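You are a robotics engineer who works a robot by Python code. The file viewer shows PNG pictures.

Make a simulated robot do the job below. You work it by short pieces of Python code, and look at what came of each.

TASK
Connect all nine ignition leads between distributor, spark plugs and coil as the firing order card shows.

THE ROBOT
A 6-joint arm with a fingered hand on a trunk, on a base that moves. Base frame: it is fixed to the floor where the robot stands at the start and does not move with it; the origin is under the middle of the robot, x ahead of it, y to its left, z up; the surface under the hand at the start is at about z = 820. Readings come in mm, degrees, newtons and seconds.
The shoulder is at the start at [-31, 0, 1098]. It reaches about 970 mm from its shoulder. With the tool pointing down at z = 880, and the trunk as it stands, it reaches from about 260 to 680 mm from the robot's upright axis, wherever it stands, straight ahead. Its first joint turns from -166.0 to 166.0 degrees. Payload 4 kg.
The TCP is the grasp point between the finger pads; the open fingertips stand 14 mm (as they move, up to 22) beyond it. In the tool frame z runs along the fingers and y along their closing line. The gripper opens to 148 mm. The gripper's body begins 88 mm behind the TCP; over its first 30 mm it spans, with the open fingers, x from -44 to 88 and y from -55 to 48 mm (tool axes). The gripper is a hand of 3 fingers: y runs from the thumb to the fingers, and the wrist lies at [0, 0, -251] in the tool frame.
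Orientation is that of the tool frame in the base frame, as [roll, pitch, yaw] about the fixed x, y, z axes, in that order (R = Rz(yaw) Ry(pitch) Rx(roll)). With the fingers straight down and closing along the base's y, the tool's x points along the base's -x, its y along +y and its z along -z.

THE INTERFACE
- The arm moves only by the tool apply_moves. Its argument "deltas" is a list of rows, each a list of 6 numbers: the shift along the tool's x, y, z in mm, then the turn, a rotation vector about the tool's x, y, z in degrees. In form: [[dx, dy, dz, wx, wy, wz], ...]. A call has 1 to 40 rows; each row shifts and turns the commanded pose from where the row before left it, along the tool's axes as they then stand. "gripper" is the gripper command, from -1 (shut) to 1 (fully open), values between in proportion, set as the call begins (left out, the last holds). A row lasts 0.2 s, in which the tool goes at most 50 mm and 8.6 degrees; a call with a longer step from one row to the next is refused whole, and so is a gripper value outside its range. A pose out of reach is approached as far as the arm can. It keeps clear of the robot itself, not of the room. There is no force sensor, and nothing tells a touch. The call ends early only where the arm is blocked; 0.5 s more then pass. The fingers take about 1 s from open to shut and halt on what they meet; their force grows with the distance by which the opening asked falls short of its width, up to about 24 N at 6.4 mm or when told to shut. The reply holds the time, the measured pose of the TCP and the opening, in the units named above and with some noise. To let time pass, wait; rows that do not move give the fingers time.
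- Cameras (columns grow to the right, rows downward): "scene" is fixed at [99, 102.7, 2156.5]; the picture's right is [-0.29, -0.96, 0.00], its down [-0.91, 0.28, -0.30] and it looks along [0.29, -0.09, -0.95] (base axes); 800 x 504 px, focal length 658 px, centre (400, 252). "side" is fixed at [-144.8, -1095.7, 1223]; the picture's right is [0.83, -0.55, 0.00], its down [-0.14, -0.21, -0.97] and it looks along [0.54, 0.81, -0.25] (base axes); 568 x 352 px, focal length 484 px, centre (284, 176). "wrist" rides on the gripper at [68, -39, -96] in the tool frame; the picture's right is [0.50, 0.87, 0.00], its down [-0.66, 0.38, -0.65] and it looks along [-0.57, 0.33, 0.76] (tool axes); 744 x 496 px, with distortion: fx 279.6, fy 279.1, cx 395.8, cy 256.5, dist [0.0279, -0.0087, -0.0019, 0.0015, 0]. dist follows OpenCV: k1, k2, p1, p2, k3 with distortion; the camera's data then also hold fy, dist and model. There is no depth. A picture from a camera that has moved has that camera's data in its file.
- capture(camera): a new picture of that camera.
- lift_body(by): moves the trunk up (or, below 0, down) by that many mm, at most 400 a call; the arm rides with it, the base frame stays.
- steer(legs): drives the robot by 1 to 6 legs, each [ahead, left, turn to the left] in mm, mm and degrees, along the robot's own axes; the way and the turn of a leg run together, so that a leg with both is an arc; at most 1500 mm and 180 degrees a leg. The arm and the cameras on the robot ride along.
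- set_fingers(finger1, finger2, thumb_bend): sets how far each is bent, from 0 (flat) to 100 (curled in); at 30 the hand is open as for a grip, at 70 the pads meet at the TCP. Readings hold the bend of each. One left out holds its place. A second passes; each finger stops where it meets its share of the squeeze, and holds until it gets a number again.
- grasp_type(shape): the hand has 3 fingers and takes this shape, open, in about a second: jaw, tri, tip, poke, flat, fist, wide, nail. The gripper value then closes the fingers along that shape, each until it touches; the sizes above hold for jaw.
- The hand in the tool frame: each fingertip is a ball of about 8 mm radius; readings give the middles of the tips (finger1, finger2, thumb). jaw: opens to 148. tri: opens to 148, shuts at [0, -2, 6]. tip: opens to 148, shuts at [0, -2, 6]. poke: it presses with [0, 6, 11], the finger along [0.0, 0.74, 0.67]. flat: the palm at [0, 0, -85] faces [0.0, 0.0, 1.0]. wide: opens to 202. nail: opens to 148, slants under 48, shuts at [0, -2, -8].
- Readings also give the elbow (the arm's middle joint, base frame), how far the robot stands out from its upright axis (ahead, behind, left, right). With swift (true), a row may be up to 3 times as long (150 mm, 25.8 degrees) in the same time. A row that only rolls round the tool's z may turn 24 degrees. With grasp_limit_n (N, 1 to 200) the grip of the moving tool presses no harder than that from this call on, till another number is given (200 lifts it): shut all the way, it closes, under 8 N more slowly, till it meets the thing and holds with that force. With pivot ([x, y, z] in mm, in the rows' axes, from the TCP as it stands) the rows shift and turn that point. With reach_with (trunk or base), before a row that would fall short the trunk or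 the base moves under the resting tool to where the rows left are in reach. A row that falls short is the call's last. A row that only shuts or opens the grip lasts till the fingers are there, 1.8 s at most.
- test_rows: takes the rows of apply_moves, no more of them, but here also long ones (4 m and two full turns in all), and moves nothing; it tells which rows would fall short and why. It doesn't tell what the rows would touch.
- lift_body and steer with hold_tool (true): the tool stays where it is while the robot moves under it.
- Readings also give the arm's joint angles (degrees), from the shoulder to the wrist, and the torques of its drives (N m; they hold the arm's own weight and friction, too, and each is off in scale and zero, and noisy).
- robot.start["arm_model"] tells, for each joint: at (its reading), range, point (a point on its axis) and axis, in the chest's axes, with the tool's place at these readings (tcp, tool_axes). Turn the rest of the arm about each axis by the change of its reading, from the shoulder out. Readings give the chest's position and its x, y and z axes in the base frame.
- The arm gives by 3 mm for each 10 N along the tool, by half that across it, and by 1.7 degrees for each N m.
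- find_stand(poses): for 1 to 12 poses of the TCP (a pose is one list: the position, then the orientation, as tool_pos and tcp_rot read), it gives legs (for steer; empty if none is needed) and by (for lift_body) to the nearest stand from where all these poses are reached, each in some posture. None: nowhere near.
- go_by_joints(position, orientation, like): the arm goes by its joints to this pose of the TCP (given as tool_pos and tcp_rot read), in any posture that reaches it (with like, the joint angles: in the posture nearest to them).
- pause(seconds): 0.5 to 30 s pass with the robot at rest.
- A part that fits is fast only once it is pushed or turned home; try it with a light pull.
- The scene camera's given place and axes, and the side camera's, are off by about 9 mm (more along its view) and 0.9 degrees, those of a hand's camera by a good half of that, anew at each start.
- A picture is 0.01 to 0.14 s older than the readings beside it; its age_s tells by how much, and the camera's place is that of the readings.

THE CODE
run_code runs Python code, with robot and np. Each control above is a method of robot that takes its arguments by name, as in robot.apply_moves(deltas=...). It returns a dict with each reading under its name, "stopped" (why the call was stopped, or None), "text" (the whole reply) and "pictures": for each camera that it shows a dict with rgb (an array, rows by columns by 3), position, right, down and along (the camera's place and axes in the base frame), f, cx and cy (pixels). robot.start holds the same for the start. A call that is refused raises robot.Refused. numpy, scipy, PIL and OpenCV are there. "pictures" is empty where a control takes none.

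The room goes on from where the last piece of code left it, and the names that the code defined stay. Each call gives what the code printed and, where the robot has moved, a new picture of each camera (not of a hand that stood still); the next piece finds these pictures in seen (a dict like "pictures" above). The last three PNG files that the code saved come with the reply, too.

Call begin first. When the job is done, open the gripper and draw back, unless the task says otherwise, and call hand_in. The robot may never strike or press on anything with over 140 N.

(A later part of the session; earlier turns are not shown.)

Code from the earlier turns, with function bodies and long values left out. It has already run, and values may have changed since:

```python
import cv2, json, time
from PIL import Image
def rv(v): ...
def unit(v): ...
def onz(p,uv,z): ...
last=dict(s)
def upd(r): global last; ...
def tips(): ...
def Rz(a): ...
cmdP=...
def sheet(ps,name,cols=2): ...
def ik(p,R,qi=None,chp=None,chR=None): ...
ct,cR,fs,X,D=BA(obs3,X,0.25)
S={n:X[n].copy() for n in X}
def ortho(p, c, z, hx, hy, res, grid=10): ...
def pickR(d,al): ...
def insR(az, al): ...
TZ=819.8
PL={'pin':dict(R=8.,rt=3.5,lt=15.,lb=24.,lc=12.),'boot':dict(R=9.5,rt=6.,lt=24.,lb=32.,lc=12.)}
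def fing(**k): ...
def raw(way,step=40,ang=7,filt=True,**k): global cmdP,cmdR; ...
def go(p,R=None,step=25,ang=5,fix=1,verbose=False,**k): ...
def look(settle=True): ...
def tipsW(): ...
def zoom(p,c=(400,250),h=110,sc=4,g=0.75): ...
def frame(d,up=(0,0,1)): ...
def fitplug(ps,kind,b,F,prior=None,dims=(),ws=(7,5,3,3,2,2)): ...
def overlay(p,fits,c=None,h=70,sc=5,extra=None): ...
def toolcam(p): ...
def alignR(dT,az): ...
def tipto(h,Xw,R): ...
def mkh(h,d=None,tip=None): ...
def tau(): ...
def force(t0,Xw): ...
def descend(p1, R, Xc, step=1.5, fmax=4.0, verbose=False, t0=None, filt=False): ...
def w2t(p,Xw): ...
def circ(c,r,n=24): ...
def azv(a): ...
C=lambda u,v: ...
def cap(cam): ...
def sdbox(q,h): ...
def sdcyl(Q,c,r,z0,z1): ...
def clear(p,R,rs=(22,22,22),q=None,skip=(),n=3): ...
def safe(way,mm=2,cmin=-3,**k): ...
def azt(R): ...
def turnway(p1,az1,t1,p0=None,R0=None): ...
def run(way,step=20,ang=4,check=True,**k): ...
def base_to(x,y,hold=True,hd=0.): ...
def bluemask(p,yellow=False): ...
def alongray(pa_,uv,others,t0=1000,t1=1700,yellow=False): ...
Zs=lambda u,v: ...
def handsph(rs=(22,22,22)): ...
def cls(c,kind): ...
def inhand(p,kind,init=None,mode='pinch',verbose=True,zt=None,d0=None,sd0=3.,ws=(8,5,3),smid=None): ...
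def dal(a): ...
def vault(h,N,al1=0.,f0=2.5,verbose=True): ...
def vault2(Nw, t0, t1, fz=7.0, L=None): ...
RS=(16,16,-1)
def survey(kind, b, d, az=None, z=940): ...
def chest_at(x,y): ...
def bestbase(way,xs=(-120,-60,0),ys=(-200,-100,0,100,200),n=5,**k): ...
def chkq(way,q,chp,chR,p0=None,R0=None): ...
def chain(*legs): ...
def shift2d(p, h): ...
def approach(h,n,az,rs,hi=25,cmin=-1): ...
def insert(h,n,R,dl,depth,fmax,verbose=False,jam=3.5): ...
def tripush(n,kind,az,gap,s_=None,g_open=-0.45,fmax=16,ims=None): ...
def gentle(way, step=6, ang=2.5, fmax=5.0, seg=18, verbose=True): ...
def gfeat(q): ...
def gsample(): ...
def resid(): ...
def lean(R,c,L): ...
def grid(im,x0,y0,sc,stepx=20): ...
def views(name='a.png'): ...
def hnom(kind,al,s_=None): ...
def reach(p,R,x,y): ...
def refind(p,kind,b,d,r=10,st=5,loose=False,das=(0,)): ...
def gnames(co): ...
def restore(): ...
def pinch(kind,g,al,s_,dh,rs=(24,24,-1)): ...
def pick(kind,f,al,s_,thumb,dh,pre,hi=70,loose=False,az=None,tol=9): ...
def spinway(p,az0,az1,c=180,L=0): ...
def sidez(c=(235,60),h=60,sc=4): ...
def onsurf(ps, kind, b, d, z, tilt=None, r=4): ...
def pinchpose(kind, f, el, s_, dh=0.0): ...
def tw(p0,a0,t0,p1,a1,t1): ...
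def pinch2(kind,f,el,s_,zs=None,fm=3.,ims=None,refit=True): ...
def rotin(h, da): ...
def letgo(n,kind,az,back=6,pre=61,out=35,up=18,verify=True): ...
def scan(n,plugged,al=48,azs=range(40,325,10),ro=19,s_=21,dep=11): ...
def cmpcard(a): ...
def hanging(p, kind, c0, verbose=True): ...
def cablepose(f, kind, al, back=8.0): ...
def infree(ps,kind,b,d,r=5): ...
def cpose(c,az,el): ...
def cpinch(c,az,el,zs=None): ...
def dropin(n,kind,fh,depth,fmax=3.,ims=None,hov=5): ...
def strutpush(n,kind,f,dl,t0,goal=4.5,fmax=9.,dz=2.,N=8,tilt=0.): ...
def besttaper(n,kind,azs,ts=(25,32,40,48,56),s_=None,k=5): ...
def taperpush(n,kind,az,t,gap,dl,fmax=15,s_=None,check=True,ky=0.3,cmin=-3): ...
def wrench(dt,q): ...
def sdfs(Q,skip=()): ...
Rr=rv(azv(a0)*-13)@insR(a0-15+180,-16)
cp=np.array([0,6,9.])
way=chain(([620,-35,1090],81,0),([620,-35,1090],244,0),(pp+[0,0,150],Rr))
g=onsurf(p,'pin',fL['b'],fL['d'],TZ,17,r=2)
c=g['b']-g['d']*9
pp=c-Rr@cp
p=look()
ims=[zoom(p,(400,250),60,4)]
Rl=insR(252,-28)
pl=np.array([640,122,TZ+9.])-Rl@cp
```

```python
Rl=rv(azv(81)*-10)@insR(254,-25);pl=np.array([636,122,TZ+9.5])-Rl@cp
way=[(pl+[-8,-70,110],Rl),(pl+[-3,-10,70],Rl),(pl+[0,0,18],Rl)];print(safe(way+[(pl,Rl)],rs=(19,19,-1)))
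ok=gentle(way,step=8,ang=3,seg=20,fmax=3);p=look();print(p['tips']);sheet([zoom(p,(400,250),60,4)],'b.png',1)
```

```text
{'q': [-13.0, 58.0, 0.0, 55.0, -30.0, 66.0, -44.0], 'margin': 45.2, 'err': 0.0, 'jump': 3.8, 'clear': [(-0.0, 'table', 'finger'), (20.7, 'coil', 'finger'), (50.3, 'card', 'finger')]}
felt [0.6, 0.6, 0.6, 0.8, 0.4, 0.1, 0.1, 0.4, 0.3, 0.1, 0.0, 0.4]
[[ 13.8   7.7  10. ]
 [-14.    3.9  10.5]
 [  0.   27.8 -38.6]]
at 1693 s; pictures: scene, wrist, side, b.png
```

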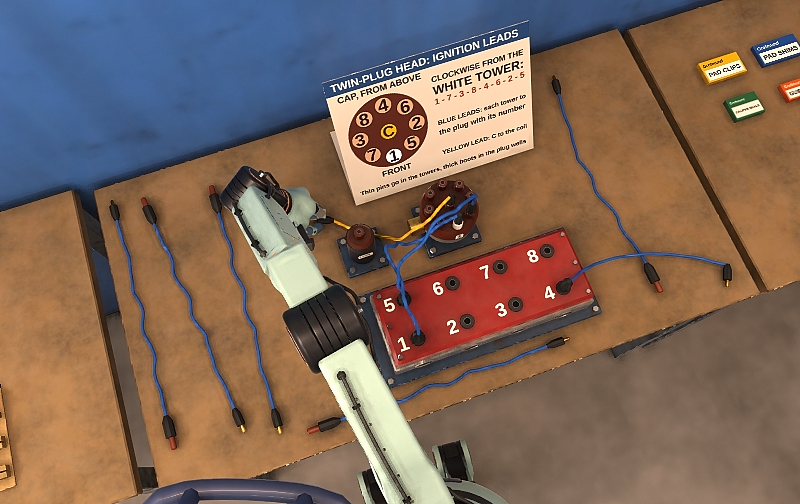

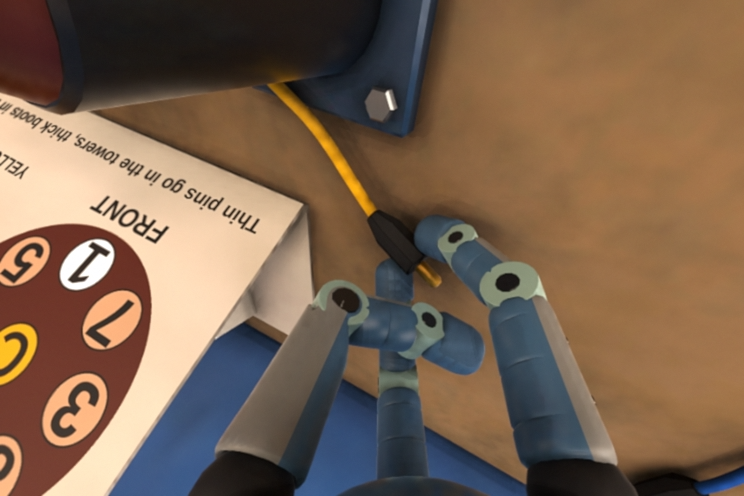

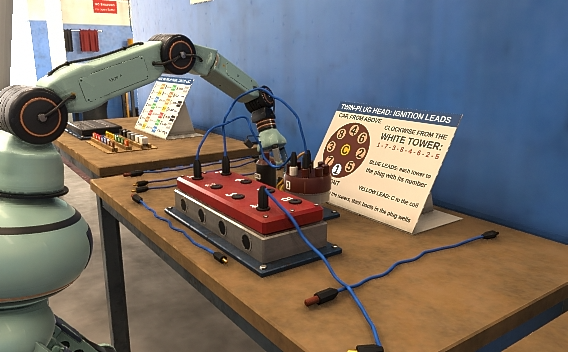

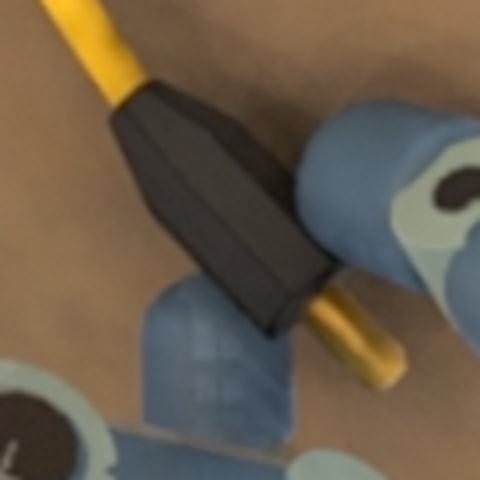

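```python
print(descend(pl+[3,-4,0],Rl,pl,step=2,fmax=2.5),cmdP[2]-pl[2]);fing(finger1=61.5,finger2=61.5)
assert gentle([(cmdP+[0,10,40],None),(cmdP+[0,10,130],None)],step=8,seg=30,fmax=3.5)
run(chain(([620,130,1020],250,0),([610,110,1020],80,0),([615,100,950],75,-15)),rs=(22,22,-1),ang=8,step=15);p=look()
Image.fromarray(ortho(p,(630,105),828,60,60,0.25,20)).save('b.png')
fL=onsurf(p,'pin',[643,126,830],azv(72)+[0,0,0.1],TZ,None,r=5);sheet([overlay(p,fL,h=45,sc=5)],'a.png',1)
```

```text
(False, array([-0.61,  1.66,  3.95])) 1.8737639029993716
bend [64.0, 61.0, 100.0] tips [[15.1, 9.2, 9.1], [-21.1, 6.9, 10.2], [0.2, 28.0, -39.1]]
felt [0.5, 0.5, 0.5, 0.3, 0.5, 0.6]
fit [645.64 126.85 826.82] [ 0.36  0.93 -0.01] az 69.1 tilt -0.8 roll -0 108 118 0.20
at 1715 s; pictures: scene, wrist, side, b.png, a.png
```

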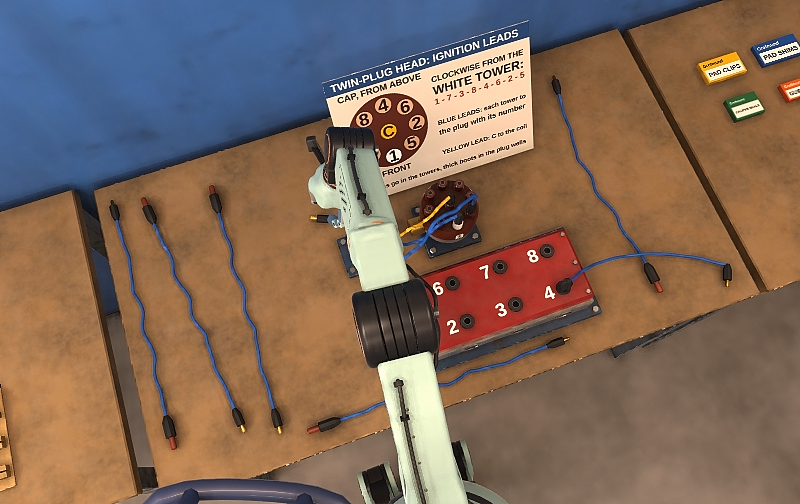

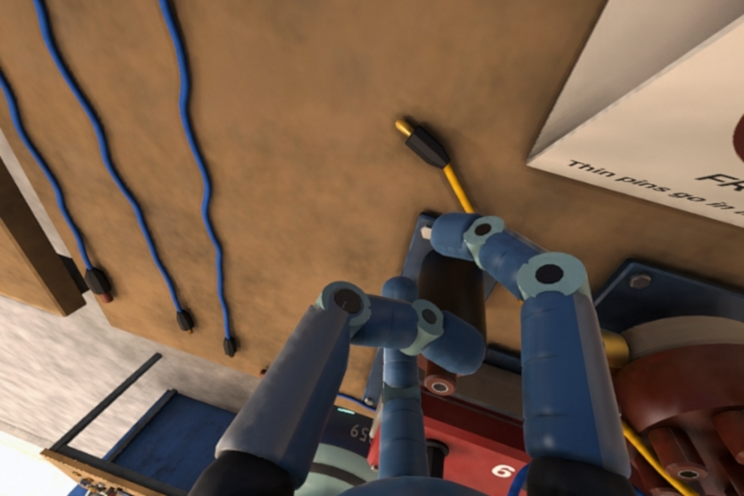

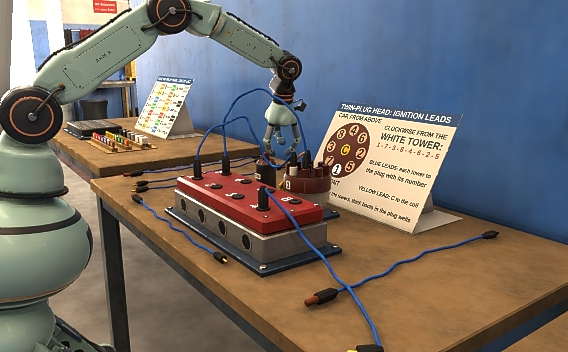

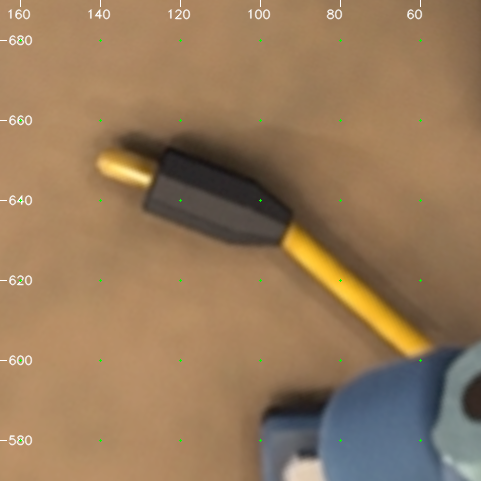

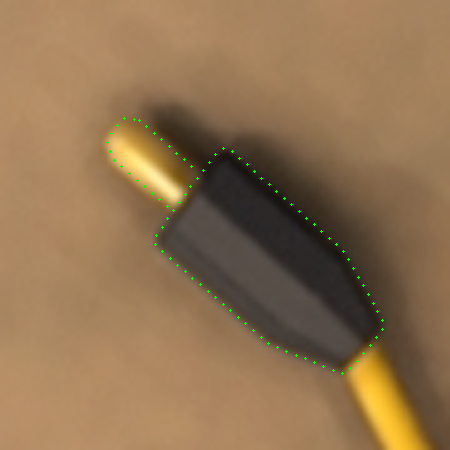

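```python
for el in (45,50,55,60,65):
    for yw in (0,8):
        g=dict(fL);g['d']=Rz(yw)@fL['d'];pp,Rp=pinchpose('pin',g,el,15);print(el,yw,clear(pp,Rp,(24,24,-1),ik(pp,Rp)[0],skip=('table',),n=2))
h=hnom('pin',55,18)
for az in (80,95,110):
    R=alignR(h['d'],az);pin_=tipto(h,S['K']-[0,0,14],R);print(az,[(y,reach(pin_,R,0,y)) for y in (70,140,210)])
```

```text
45 0 [(-8.9, 'coil', 'finger'), (-5.7, 'card', 'cam')]
45 8 [(-8.5, 'card', 'cam'), (1.4, 'coil', 'finger')]
50 0 [(-7.6, 'coil', 'finger'), (-2.3, 'card', 'cam')]
50 8 [(0.6, 'card', 'cam'), (3.4, 'coil', 'finger')]
55 0 [(-5.2, 'coil', 'finger'), (4.3, 'card', 'cam')]
55 8 [(5.2, 'coil', 'finger'), (5.6, 'card', 'finger')]
60 0 [(-1.4, 'coil', 'finger'), (9.9, 'card', 'finger')]
60 8 [(7.0, 'coil', 'finger'), (9.9, 'card', 'finger')]
65 0 [(3.6, 'coil', 'finger'), (12.8, 'card', 'finger')]
65 8 [(8.1, 'coil', 'finger'), (14.3, 'card', 'finger')]
80 [(70, (24, [-18.0, 48.0, 0.0, 67.0, -49.0, 91.0, 134.0])), (140, (30, [-11.0, 45.0, 0.0, 73.0, -52.0, 85.0, 132.0])), (210, (36, [-5.0, 43.0, 0.0, 76.0, -54.0, 79.0, 130.0]))]
95 [(70, (37, [-20.0, 41.0, 0.0, 83.0, -57.0, 78.0, 133.0])), (140, (39, [-13.0, 38.0, 0.0, 88.0, -61.0, 72.0, 133.0])), (210, (41, [-6.0, 36.0, 0.0, 91.0, -64.0, 67.0, 131.0]))]
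110 [(70, (37, [-20.0, 34.0, 0.0, 97.0, -68.0, 66.0, 135.0])), (140, (37, [-13.0, 31.0, 0.0, 102.0, -73.0, 61.0, 135.0])), (210, (38, [-5.0, 30.0, 0.0, 104.0, -78.0, 55.0, 134.0]))]
at 1715 s; pictures: none, as the robot has not moved
```

```python
def pinchpose(kind,f,el,s_,dh=0.):
    R=pickR(Rz(YW)@f['d'],el);c=f['b']-f['d']*s_+[0,0,dh]
    return c-R@np.array([0,6.5 if kind=='pin' else 8,8.3 if kind=='pin' else 7.8]),R
YW=6;el=62;pp,Rp=pinchpose('pin',fL,el,15);fing(finger1=62,finger2=62)
way=chain((pp+[5,15,110],*azt(Rp)),(pp+[0,4,50],Rp),(pp+[0,0,20],Rp));print(safe(way+[(pp,Rp)],rs=(22,22,-1),cmin=-4))
assert gentle(way,step=8,ang=3,seg=20,fmax=3.5)
ims=[];f=pinch2('pin',fL,el,15,ims=ims);YW=0
assert gentle([(cmdP+[0,2,30],None),(cmdP+[-5,-10,70],None)],step=5,seg=15,fmax=3.5)
p=look();h=inhand(p,'pin',d0=dal(el),sd0=7)
ims.append(overlay(h['q'],h,c=(400,250),h=65,sc=4));sheet(ims,'a.png',2)
```

```text
bend [62.0, 62.0, 99.0] tips [[20.2, 11.3, 5.5], [-19.5, 12.6, 5.7], [0.5, 27.9, -39.2]]
{'q': [6.0, 53.0, 0.0, 65.0, 36.0, 54.0, 77.0], 'margin': 52.9, 'err': 0.0, 'jump': 7.7, 'clear': [(-0.9, 'table', 'finger'), (4.8, 'coil', 'finger'), (12.7, 'card', 'finger')]}
felt [0.6, 0.4, 0.5, 0.8, 0.8, 0.6, 0.8, 0.6]
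fit [645.94 126.17 827.35] [0.37 0.93 0.02] az 68.1 tilt 1.0 roll 21 109 159 0.25
down False [0.09 0.55 3.72] left 1.7
bend [62.0, 63.0, 100.0] tips [[21.0, 10.8, 4.9], [-18.7, 12.4, 3.4], [0.4, 27.8, -37.7]]
bend [65.0, 66.0, 100.0] tips [[15.6, 5.7, 6.6], [-15.1, 2.1, 7.7], [-0.1, 28.4, -39.5]]
tips z above surface [ 9.62 10.34]
felt [0.3, 0.1, 0.2, 0.7, 0.8, 0.5]
in hand: tip [  6.28 -16.85  32.91] al 26.4 yaw 23.8 s 15.9 off [ 0. -0. -0.] n 11 162 rms 0.13 tipd [7.5, 7.5, 29.8] | W [649.92 132.   886.44] [ 0.59  0.61 -0.54]
at 1740 s; pictures: scene, wrist, side, a.png
```

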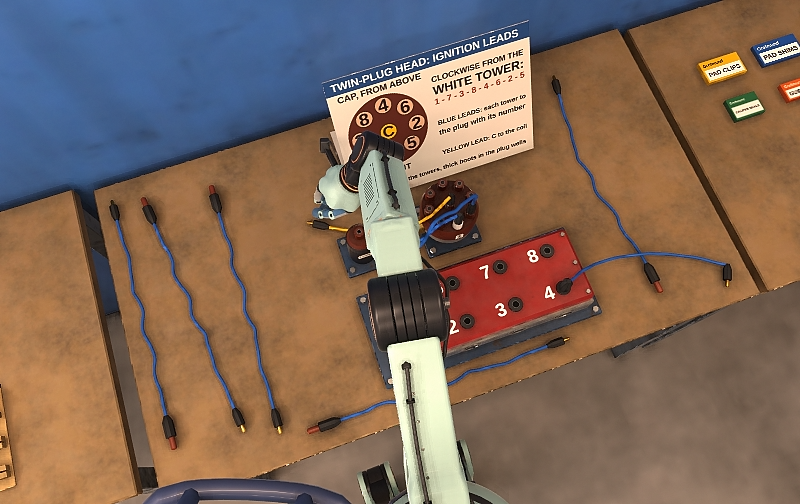

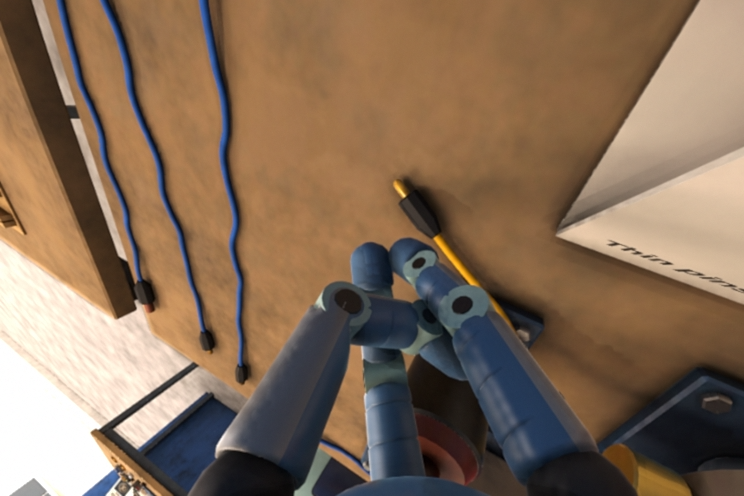

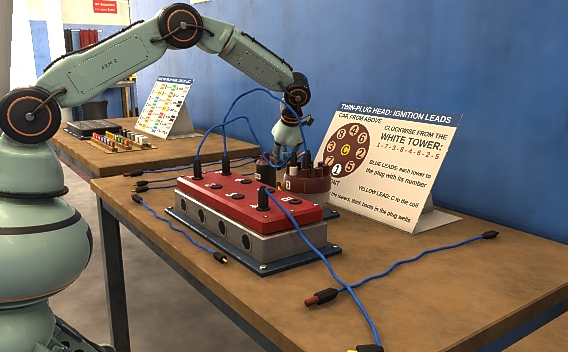

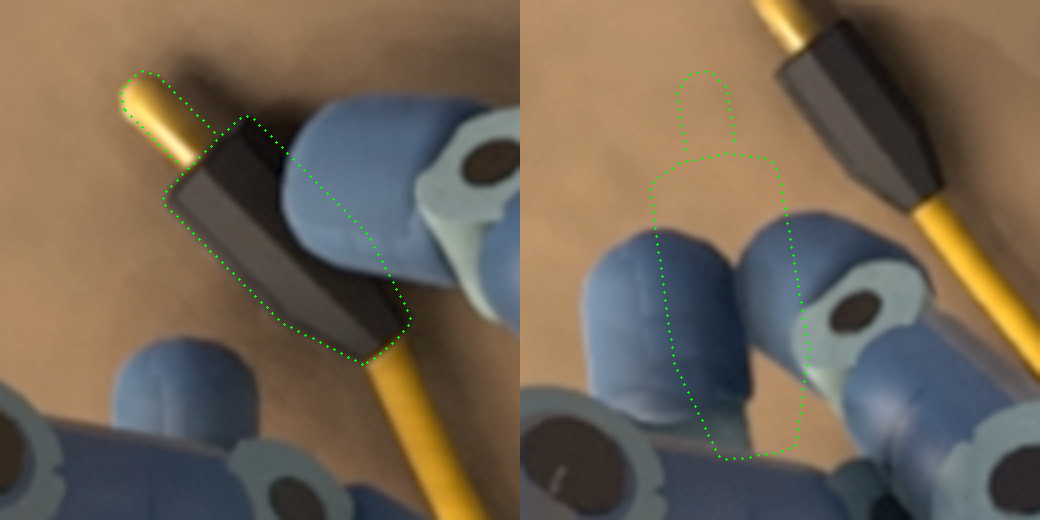

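```python
print(last['fingertips'],last['bend']);fing(finger1=62,finger2=62);p=look()
fL=onsurf(p,'pin',onz(p,(408,192),827.5),azv(70),TZ,0,r=4)
def pinch2(kind,f,el,s_,zs=None,fm=2.5,ims=None,refit=True):
    zs=TZ if zs is None else zs;m=PL[kind]
    pp,Rp=pinchpose(kind,f,el,s_)
    if refit:
        go(pp+[0,0,16],Rp,step=3,fix=1);p=look();g=onsurf(p,kind,f['b'],f['d'],zs,np.degrees(np.arcsin(f['d'][2])),r=3)
        if ims is not None: ims.append(overlay(p,g,c=(420,255),h=65,sc=4))
        if np.linalg.norm(g['b']-f['b'])>7 or g['d']@f['d']<0.975 or g['n']<45:
            if ims: sheet(ims,'a.png',1)
            raise RuntimeError('plug not where expected')
        f=g;pp,Rp=pinchpose(kind,f,el,s_)
    go(pp+[0,0,11],Rp,step=2,ang=1.5,fix=0);go(pp+[0,0,9],Rp,step=2,fix=0);go(pp+[0,0,7.5],Rp,step=2,fix=0);t0=tau()
    ok,F=descend(pp-[0,0,1.0],Rp,pp,step=0.8,fmax=fm,t0=t0);print('down',ok,F,'left %.1f'%(cmdP[2]-pp[2]))
    if cmdP[2]-pp[2]>3.6: raise RuntimeError('stopped high')
    pre=64 if kind=='pin' else 62.7;fing(finger1=pre,finger2=pre);F=force(t0,pp);print(F)
    if F[2]<1.5 and cmdP[2]-pp[2]>0: print(descend(pp-[0,0,0.5],Rp,pp,step=0.7,fmax=1.8,t0=t0),'left %.1f'%(cmdP[2]-pp[2]))
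    fing(finger1=70,finger2=70);F=force(t0,pp);raw([(cmdP+[0,0,np.clip(F[2]*0.3,0,1.5)+0.4],Rp)],1,1,filt=False);fing(finger1=70.5,finger2=70.5)
    T=tips();print('F',F,'tips z above surface',tipsW()[:2,2]-zs,'gap %.1f'%np.linalg.norm(T[0]-T[1]))
    return f
for el in (55,62):
    for YW in (0,6):
        pp,Rp=pinchpose('pin',fL,el,15);print(el,YW,clear(pp,Rp,(22,22,-1),ik(pp,Rp)[0],skip=('table',),n=2))
YW=0
```

```text
[[-3.0, 2.4, 8.7], [-8.7, -11.6, 7.6], [0.1, 27.1, -41.6]] [71.0, 71.0, 100.0]
bend [60.0, 60.0, 100.0] tips [[22.1, 12.0, 10.4], [-22.3, 12.2, 8.8], [-0.2, 28.9, -39.2]]
fit [637.32 137.11 826.54] [ 0.49  0.87 -0.04] az 60.6 tilt -2.0 roll -4 89 117 0.22
55 0 [(-16.9, 'coil', 'finger'), (15.8, 'card', 'cam')]
55 6 [(-14.8, 'coil', 'finger'), (17.3, 'card', 'cam')]
62 0 [(-6.2, 'coil', 'finger'), (22.5, 'card', 'cam')]
62 6 [(-5.6, 'coil', 'finger'), (24.9, 'card', 'finger')]
at 1742 s; pictures: scene, wrist, side
```

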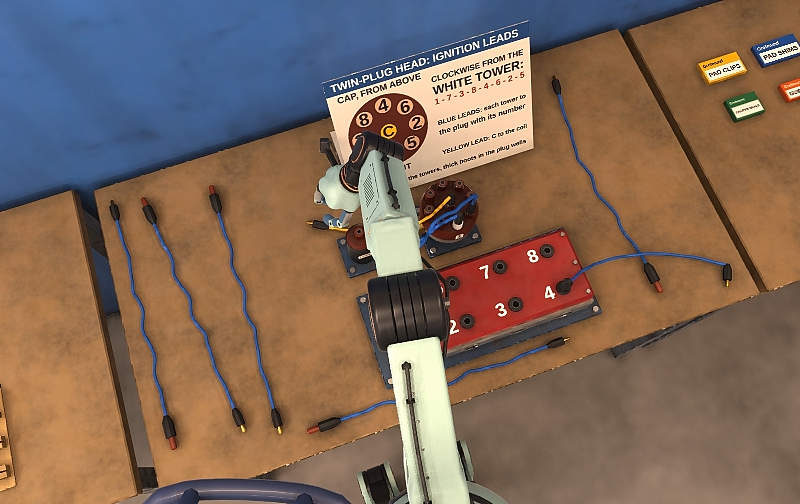

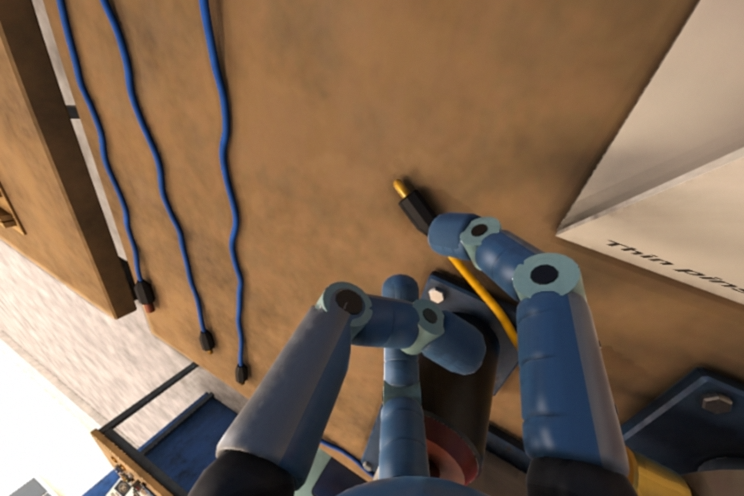

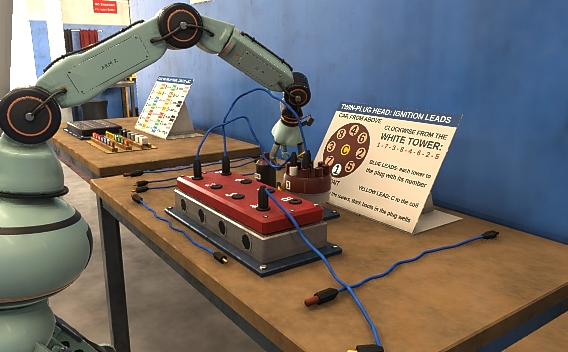

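```python
YW=0
for el in (68,72,76):
    pp,Rp=pinchpose('pin',fL,el,15);print(el,clear(pp,Rp,(22,22,-1),ik(pp,Rp)[0],skip=('table',),n=2))
el=73;pp,Rp=pinchpose('pin',fL,el,15);fing(finger1=62,finger2=62)
way=chain((pp+[3,5,70],*azt(Rp)),(pp+[0,0,20],Rp));print(safe(way+[(pp,Rp)],rs=(22,22,-1),cmin=-2))
assert gentle(way,step=8,ang=3,seg=15,fmax=3.5)
ims=[];f=pinch2('pin',fL,el,15,ims=ims)
assert gentle([(cmdP+[0,0,25],None)],step=4,seg=13,fmax=3.5)
p=look();print(p['tips']);h=inhand(p,'pin',d0=dal(el),sd0=7)
ims.append(overlay(h['q'],h,c=(400,250),h=65,sc=4));sheet(ims,'a.png',2)
```

```text
68 [(4.0, 'coil', 'finger'), (28.5, 'card', 'finger')]
72 [(11.1, 'coil', 'finger'), (30.6, 'card', 'finger')]
76 [(18.5, 'coil', 'finger'), (32.7, 'card', 'finger')]
bend [62.0, 62.0, 100.0] tips [[20.1, 11.9, 5.8], [-20.0, 11.6, 6.0], [-0.6, 28.4, -38.2]]
{'q': [1.0, 49.0, 0.0, 72.0, 22.0, 44.0, 104.0], 'margin': 61.8, 'err': 0.0, 'jump': 14.9, 'clear': [(0.2, 'table', 'finger'), (12.9, 'coil', 'finger'), (31.1, 'card', 'finger')]}
felt [0.6, 0.9, 0.4, 0.4, 0.6, 0.6]
fit [636.29 136.74 826.88] [ 0.51  0.86 -0.03] az 59.4 tilt -1.7 roll -5 116 159 0.23
down False [-1.75 -1.04  4.38] left -0.2
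bend [64.0, 63.0, 100.0] tips [[16.5, 10.7, 6.3], [-18.9, 12.0, 5.0], [-0.6, 28.4, -38.2]]
[1.07 0.55 1.18]
bend [65.0, 65.0, 100.0] tips [[12.9, 3.8, 9.9], [-13.2, 4.9, 10.5], [-0.6, 28.4, -38.2]]
bend [65.0, 65.0, 100.0] tips [[14.3, 4.5, 8.6], [-15.2, 6.1, 7.7], [-0.6, 28.4, -38.2]]
F [-2.17 -0.93  6.18] tips z above surface [9.51 9.9 ] gap 29.6
felt [0.6, 0.6]
[[ 13.2   7.3   7.7]
 [-15.    6.4   7.1]
 [ -0.6  28.4 -38.2]]
in hand: tip [ -2.31 -25.21  18.67] al 74.0 yaw 0.1 s 19.6 off [ 1.5 -0.6 -1.9] n 130 171 rms 0.29 tipd [15.6, 12.9, 40.0] | W [642.67 154.16 853.23] [0.51 0.86 0.02]
at 1765 s; pictures: scene, wrist, side, a.png
```

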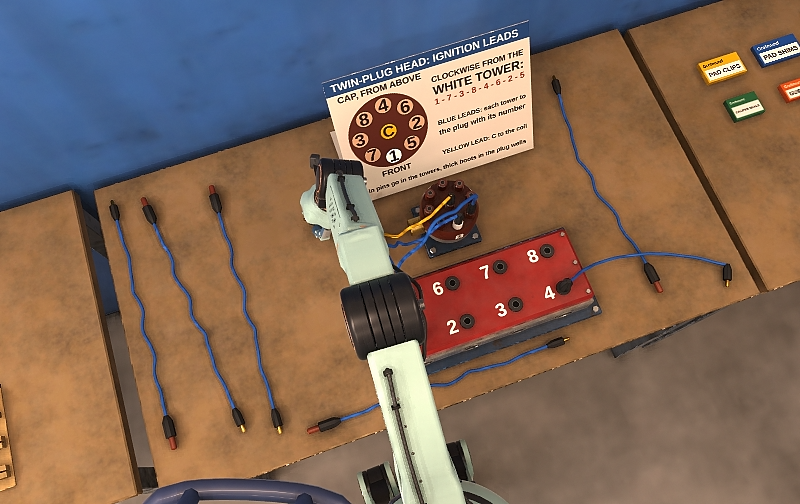

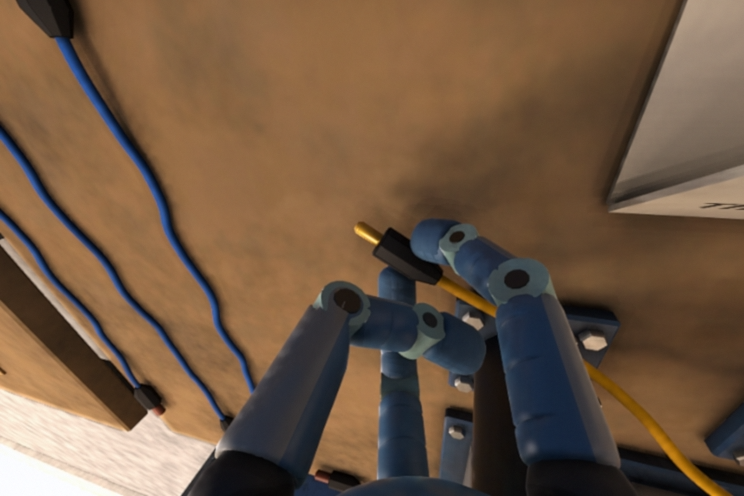

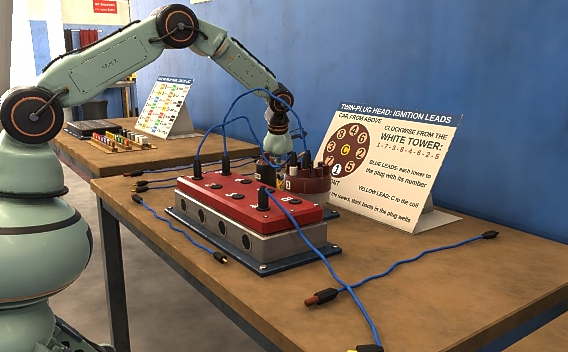

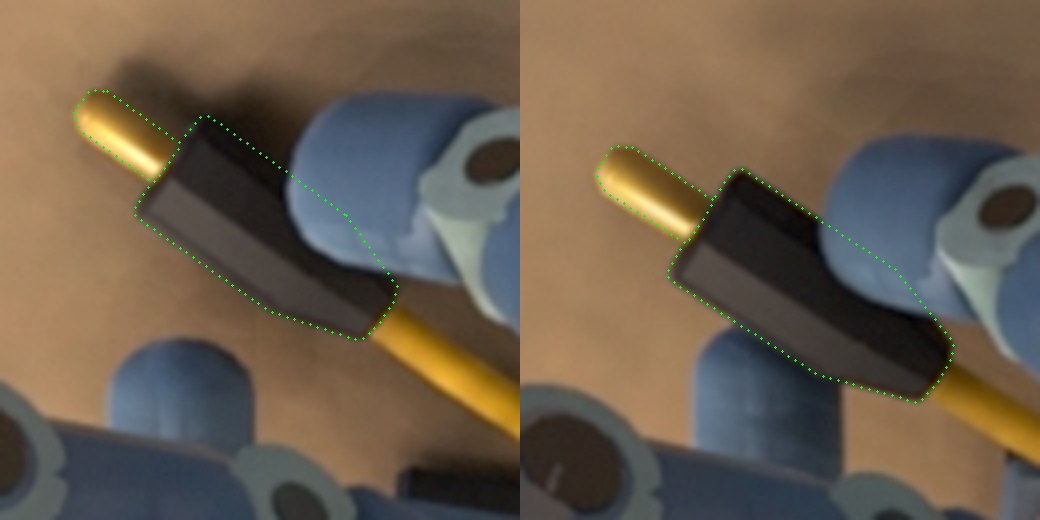

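```python
def debias(h,k=0.5):
    # pull the fit along the camera ray so that it sits between the fingertips
    v=unit(h['b']-ct);e=unit(np.array([1.,0,0])-h['d']*h['d'][0]);u=k*(h['off']@e)/(v@e);u=np.clip(u,-2,2);return mkh(h,tip=h['tip']+v*u)
hK=h;h=debias(h);R=alignR(h['d'],92)
way=chain(([615,125,960],62,-12),([590,140,1030],75,20),(tipto(h,S['K']+[0,30,45],R),R));print(safe(way+[(tipto(h,S['K']-[0,0,14],R),R)],rs=RS))
assert gentle(way,step=10,ang=5,seg=50,fmax=3.5)
R,dl,p,sh=approach(h,'K',92,RS,hi=22);print(p['tips'])
h2=inhand(p,'pin',hK,d0=hK['d'],sd0=5)
sheet([overlay(h2['q'],hK,c=(385,240),h=55,sc=5,extra=w2t(p,circ(S['K']-dl,4))),overlay(h2['q'],h2,c=(385,240),h=55,sc=5)],'b.png',2)
```

```text
{'q': [-22.0, 51.0, 0.0, 76.0, -67.0, 94.0, 139.0], 'margin': 15.7, 'err': 0.0, 'jump': 9.3, 'clear': [(13.4, 'coil', 'finger'), (50.1, 'card', 'cam'), (52.0, 'table', 'finger')]}
felt [0.8, 0.8, 0.7, 0.8, 0.8, 0.7, 0.6, 0.8, 0.3, 0.6, 0.5, 0.6]
{'q': [-22.0, 51.0, 0.0, 75.0, -67.0, 94.0, 139.0], 'margin': 19.4, 'err': 0.0, 'jump': 3.6, 'clear': [(15.4, 'coil', 'finger'), (101.9, 'head', 'finger'), (111.2, 'table', 'cam')]}
rings [] -> true minus believed [0. 0. 0.]
shift px [-0.6   3.89 -3.92]
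[[  5.7   9.3   0.9]
 [-10.    6.9   1.4]
 [ -1.1  28.3 -40.1]]
in hand: tip [ -1.1  -20.31  10.6 ] al 89.0 yaw 1.0 s 14.3 off [-0.6 -0.2 -9. ] n 17 169 rms 0.22 tipd [11.7, 12.1, 49.9] | W [544.13  57.25 970.79] [ 0.01  0.26 -0.97]
at 1782 s; pictures: scene, wrist, side, b.png
```

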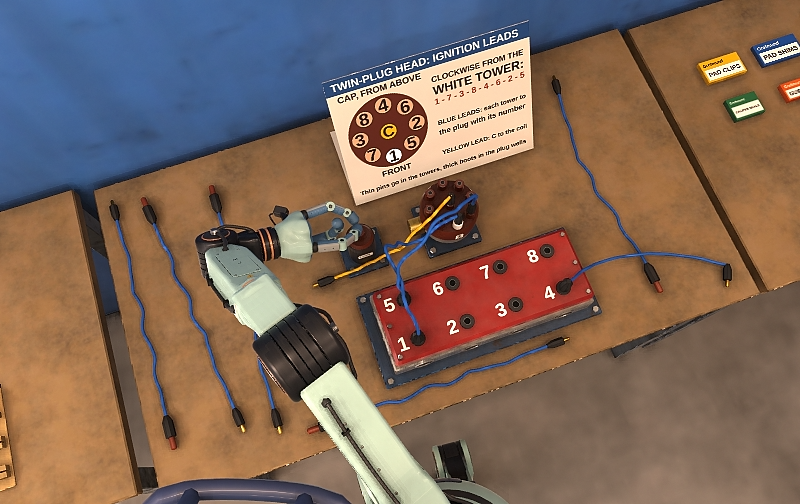

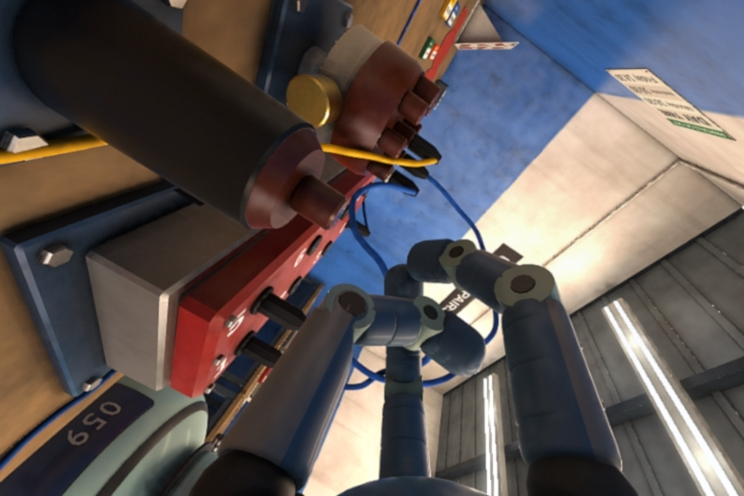

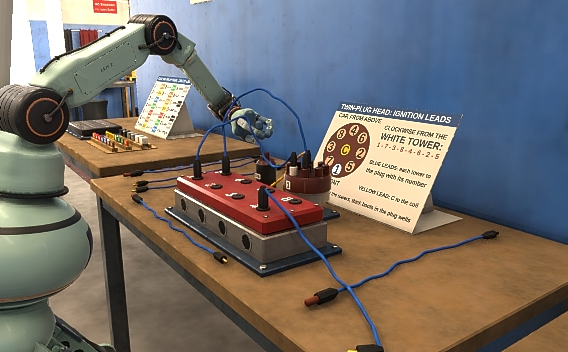

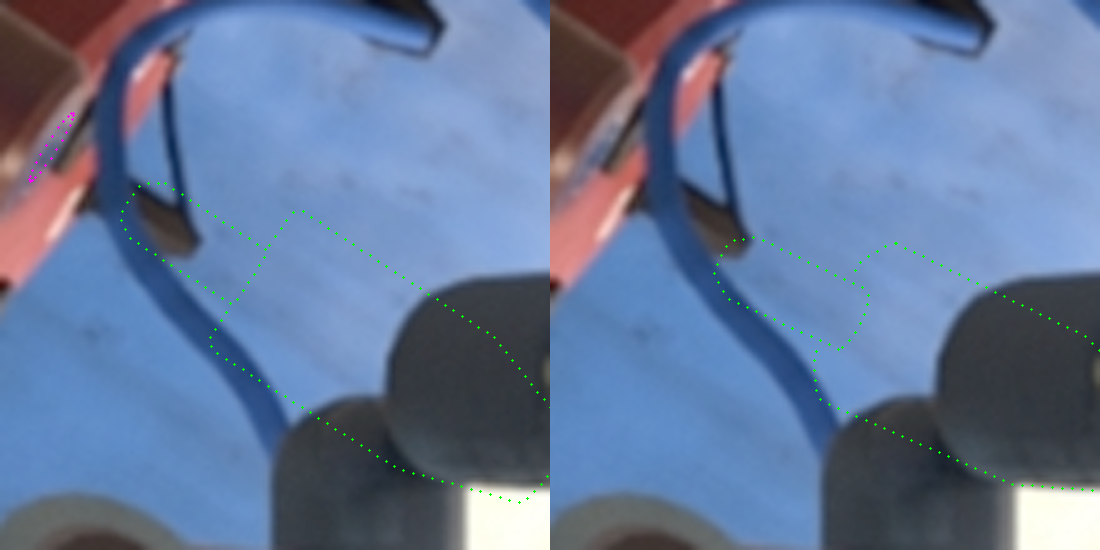

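```python
fing(finger1=64,finger2=64)
way=chain((cmdP+[0,60,30],92,60),([495,165,990],98,0),([490,150,920],100,0));print(safe(way,rs=(18,18,-1)));assert gentle(way,step=12,ang=6,seg=50,fmax=3.5)
p=look();b0=onz(cap('scene'),(318,284),828);print(b0)
fL=refind(p,'pin',b0,azv(100),r=10,das=(-10,0,10));E=fL['b']-fL['d']*36;print(E)
Image.fromarray(ortho(p,(495,140),827.5,60,60,0.22,10)).save('b.png')
```

```text
bend [64.0, 64.0, 99.0] tips [[16.1, 8.6, 5.5], [-15.2, 9.0, 6.4], [0.3, 28.4, -37.9]]
{'q': [-9.0, 27.0, 0.0, 97.0, -2.0, 47.0, 90.0], 'margin': 21.0, 'err': 0.0, 'jump': 7.4, 'clear': [(48.9, 'coil', 'finger'), (59.4, 'head', 'finger'), (86.2, 'table', 'finger')]}
felt [0.2, 0.8, 0.7, 0.7, 0.5, 0.7, 0.6, 0.5, 0.5, 0.3, 0.7]
[502.82 159.74 828.  ]
on table [502.91 159.67 827.91] [ 0.    1.   -0.01] roll -2 91 126 0.33
[502.89 123.67 828.15]
at 1793 s; pictures: scene, wrist, side, b.png
```

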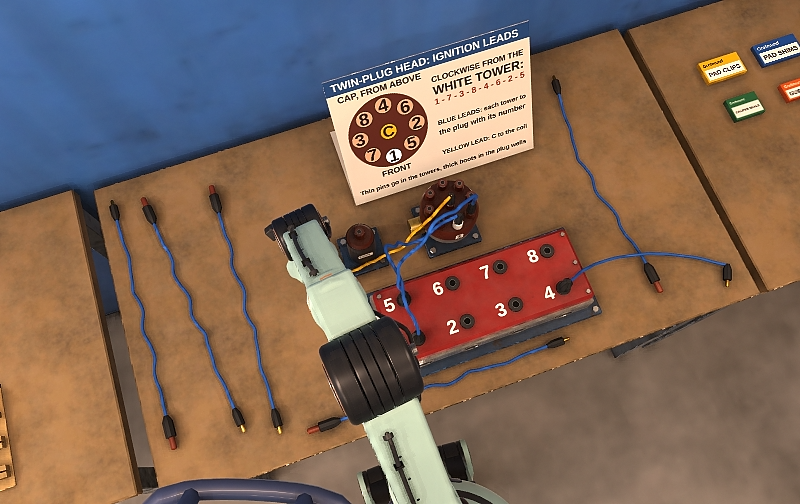

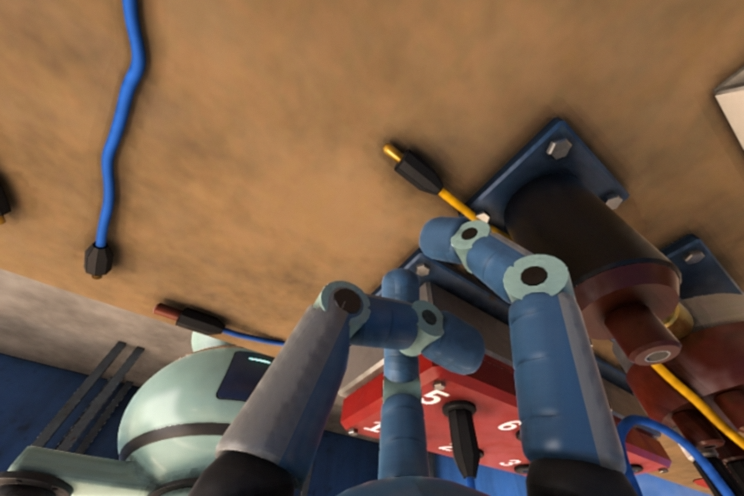

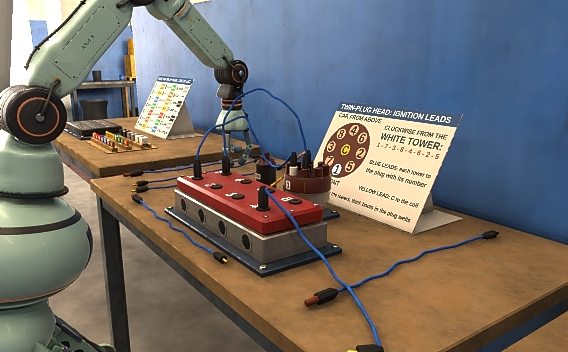

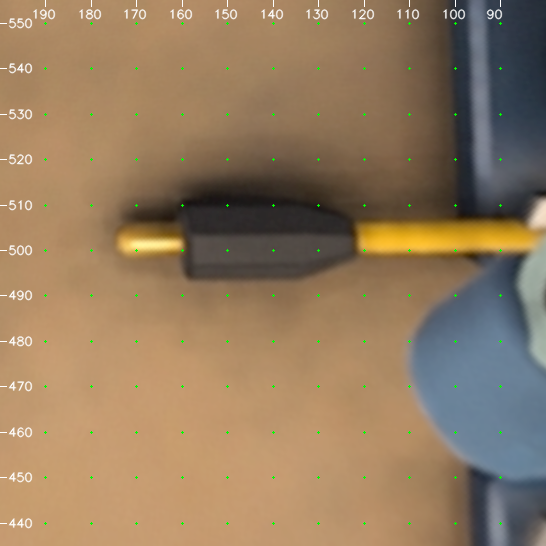

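```python
c=np.array([503,115.5,829.8])
for el in (90,98,105): pp,Rp=cpose(c,90,el);print(el,clear(pp,Rp,(18,18,-1),None,n=3))
pp,Rp=cpose(c,90,100)
way=[(pp+[0,15,50],Rp),(pp+[0,3,16],Rp)];print(safe(way+[(pp,Rp)],rs=(18,18,-1),cmin=-1));assert gentle(way,step=6,seg=12,fmax=3.5)
go(pp+[0,0,10],Rp,step=2,fix=1);p=look();ims=[cv2.resize(ortho(p,c[:2],829.5,25,25,0.125,10),(440,440))]
go(pp+[0,0,6],Rp,step=2,fix=0);print(descend(pp,Rp,c,step=1.2,fmax=2.5),cmdP[2]-pp[2]);fing(finger1=72,finger2=72);print(tipsW()[:2])
assert gentle([(cmdP+[-3,2,25],None),(cmdP+[-12,0,75],None)],step=5,seg=15,fmax=3.5);upd(robot.pause(seconds=1))
p=look();print(p['tips']);ims.append(zoom(p,(385,230),55,4));sheet(ims,'b.png',2)
```

```text
90 [(1.8, 'coil', 'finger'), (2.0, 'table', 'finger'), (17.7, 'head', 'finger')]
98 [(2.8, 'coil', 'finger'), (2.8, 'table', 'finger'), (19.7, 'head', 'finger')]
105 [(3.5, 'table', 'finger'), (3.8, 'coil', 'finger'), (21.5, 'head', 'finger')]
{'q': [-10.0, 38.0, 0.0, 95.0, -17.0, 42.0, 113.0], 'margin': 51.1, 'err': 0.0, 'jump': 11.2, 'clear': [(3.0, 'table', 'finger'), (3.1, 'coil', 'finger'), (20.2, 'head', 'finger')]}
felt [0.8, 0.3, 0.7, 0.7, 0.3, 0.6, 0.6, 0.8]
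(True, array([-0.08,  0.06,  0.52])) 0.0
bend [69.0, 69.0, 100.0] tips [[9.5, 3.4, 5.9], [-8.9, 2.8, 6.1], [-0.3, 27.0, -40.9]]
[[512.5  115.32 829.93]
 [494.1  115.88 829.63]]
felt [0.4, 0.3, 0.2, 0.5, 0.4, 0.5]
[[  8.6   2.8   5.8]
 [ -8.9   2.8   6.1]
 [ -0.2  27.7 -40.6]]
at 1817 s; pictures: scene, wrist, side, b.png
```

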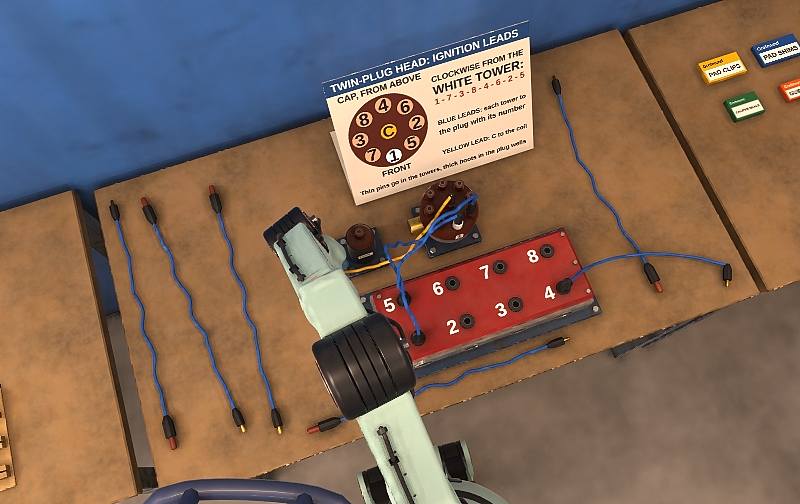

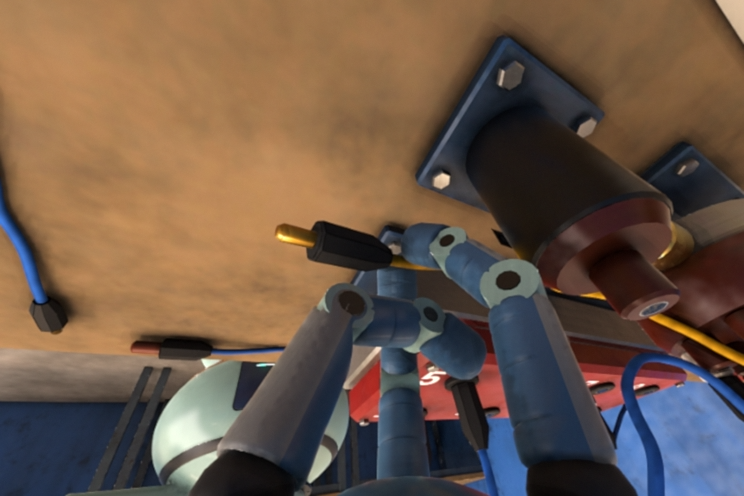

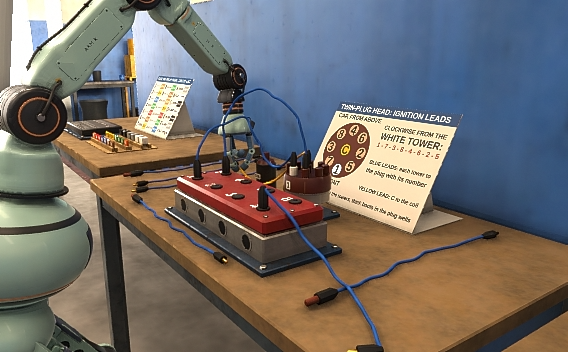

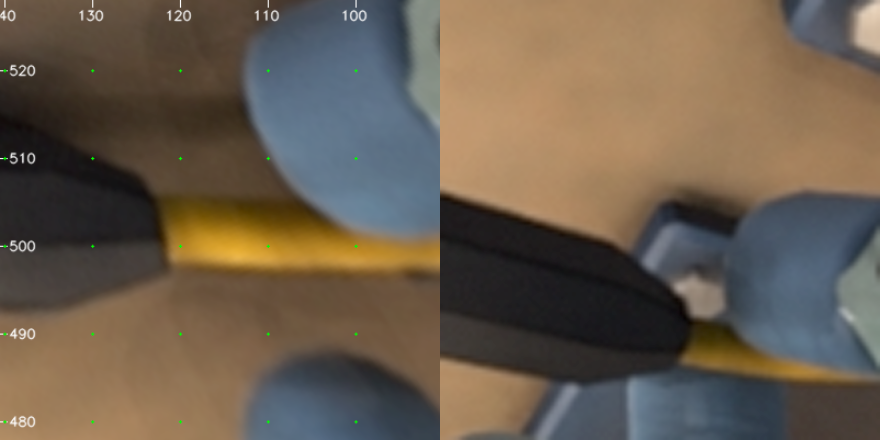

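```python
def heldfit(p,kind,h0=None,al0=None,back=8.,verbose=True,sd=8.):
    # plug on the end of the pinched cable, fitted in tool axes
    q=toolcam(p);m=PL[kind];T=p['tips'];mid=(T[0]+T[1])/2;L=m['lb']+m['lc'];e=unit(T[0]-T[1]);d0=dal(al0) if h0 is None else h0['d']
    def pr(b,F):
        v=b-F[:,2]*L-mid;return [v@e/1.0,(np.linalg.norm(v)-back)/3,*((F[:,2]-d0)/np.radians(sd))]
    inits=[(mid+dal(al0+a_)*(L+back+u),frame(dal(al0+a_),(0,0,-1))) for a_ in (-14,-7,0,7,14) for u in (-3,3)] if h0 is None else [(h0['b']+rv([a_,0,0])@(h0['b']-mid)-(h0['b']-mid),rv([a_,0,0])@h0['F']) for a_ in (-10,-5,0,5,10)]
    out=[]
    for b,F in inits:
        try: out.append(fitplug(q,kind,b,F,pr,ws=(8,5,3,2)))
        except Exception as ex: pass
    f=max(out,key=lambda f:f['n']-30*f['rms']);f=max([fitplug(q,kind,f['b'],f['F']@rv([0,0,a_]),pr,ws=(3,2,2)) for a_ in (0,15,30)],key=lambda f:f['n']-30*f['rms'])
    dd=f['d'];f['q']=q;f['mid']=mid;f['al']=np.degrees(np.arctan2(-dd[1],dd[2]));f['yaw']=np.degrees(np.arcsin(dd[0]));f['end']=f['b']-dd*L
    if verbose: print('held: tip',f['tip'],'al %.1f yaw %.1f'%(f['al'],f['yaw']),'end-pinch',f['end']-mid,f['n'],f['N'],'%.2f'%f['rms'],'| W',p['tp']+p['tR']@f['tip'],p['tR']@dd)
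    return f
h=heldfit(p,'pin',al0=88);ims=[overlay(h['q'],h,h=70,sc=3)];R=alignR(h['d'],98)
way=chain(([500,135,990],95,20),([530,125,1045],98,55),(tipto(h,S['K']+[0,15,35],R),R));print(bestbase(way+[(tipto(h,S['K']-[0,0,14],R),R)],xs=(0,),ys=(70,140,210)))
base_to(0,170);print(safe(way+[(tipto(h,S['K']-[0,0,14],R),R)],rs=(10,10,-1)))
assert gentle(way,step=10,ang=4,seg=50,fmax=3.5);p=look();print(p['tips']);h=heldfit(p,'pin',h);ims.append(overlay(h['q'],h,h=70,sc=3));sheet(ims,'b.png',2)
```

```text
held: tip [  0.35 -56.29 -10.59] al 104.0 yaw 1.7 end-pinch [ -1.03 -10.3   -4.4 ] 179 208 0.30 | W [491.39 176.2  910.13] [0.03 1.   0.06]
[(11, 0, 210, [-9.0, 56.0, 0.0, 88.0, -97.0, 104.0, 150.0]), (7, 0, 140, [-15.0, 57.0, 0.0, 85.0, -92.0, 108.0, 147.0]), (2, 0, 70, [-22.0, 60.0, 0.0, 78.0, -89.0, 112.0, 144.0])]
base [0.2, 174.2, -0.0] None []
{'q': [-13.0, 56.0, 0.0, 86.0, -94.0, 106.0, 148.0], 'margin': 8.4, 'err': 0.0, 'jump': 9.8, 'clear': [(16.3, 'coil', 'finger'), (57.0, 'head', 'finger'), (60.8, 'table', 'wrist')]}
felt [0.6, 0.4, 0.6, 0.8, 0.6, 0.6, 0.5, 0.2, 0.2, 0.7, 0.1]
[[  8.6   2.8   5.8]
 [ -8.9   2.8   6.1]
 [ -0.3  28.5 -41.2]]
held: tip [ -9.6  -53.23 -14.43] al 103.9 yaw -10.1 end-pinch [-0.64 -7.95 -8.5 ] 55 211 0.36 | W [533.51  70.95 990.07] [-0.2  -0.03 -0.98]
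at 1835 s; pictures: scene, wrist, side, b.png
```

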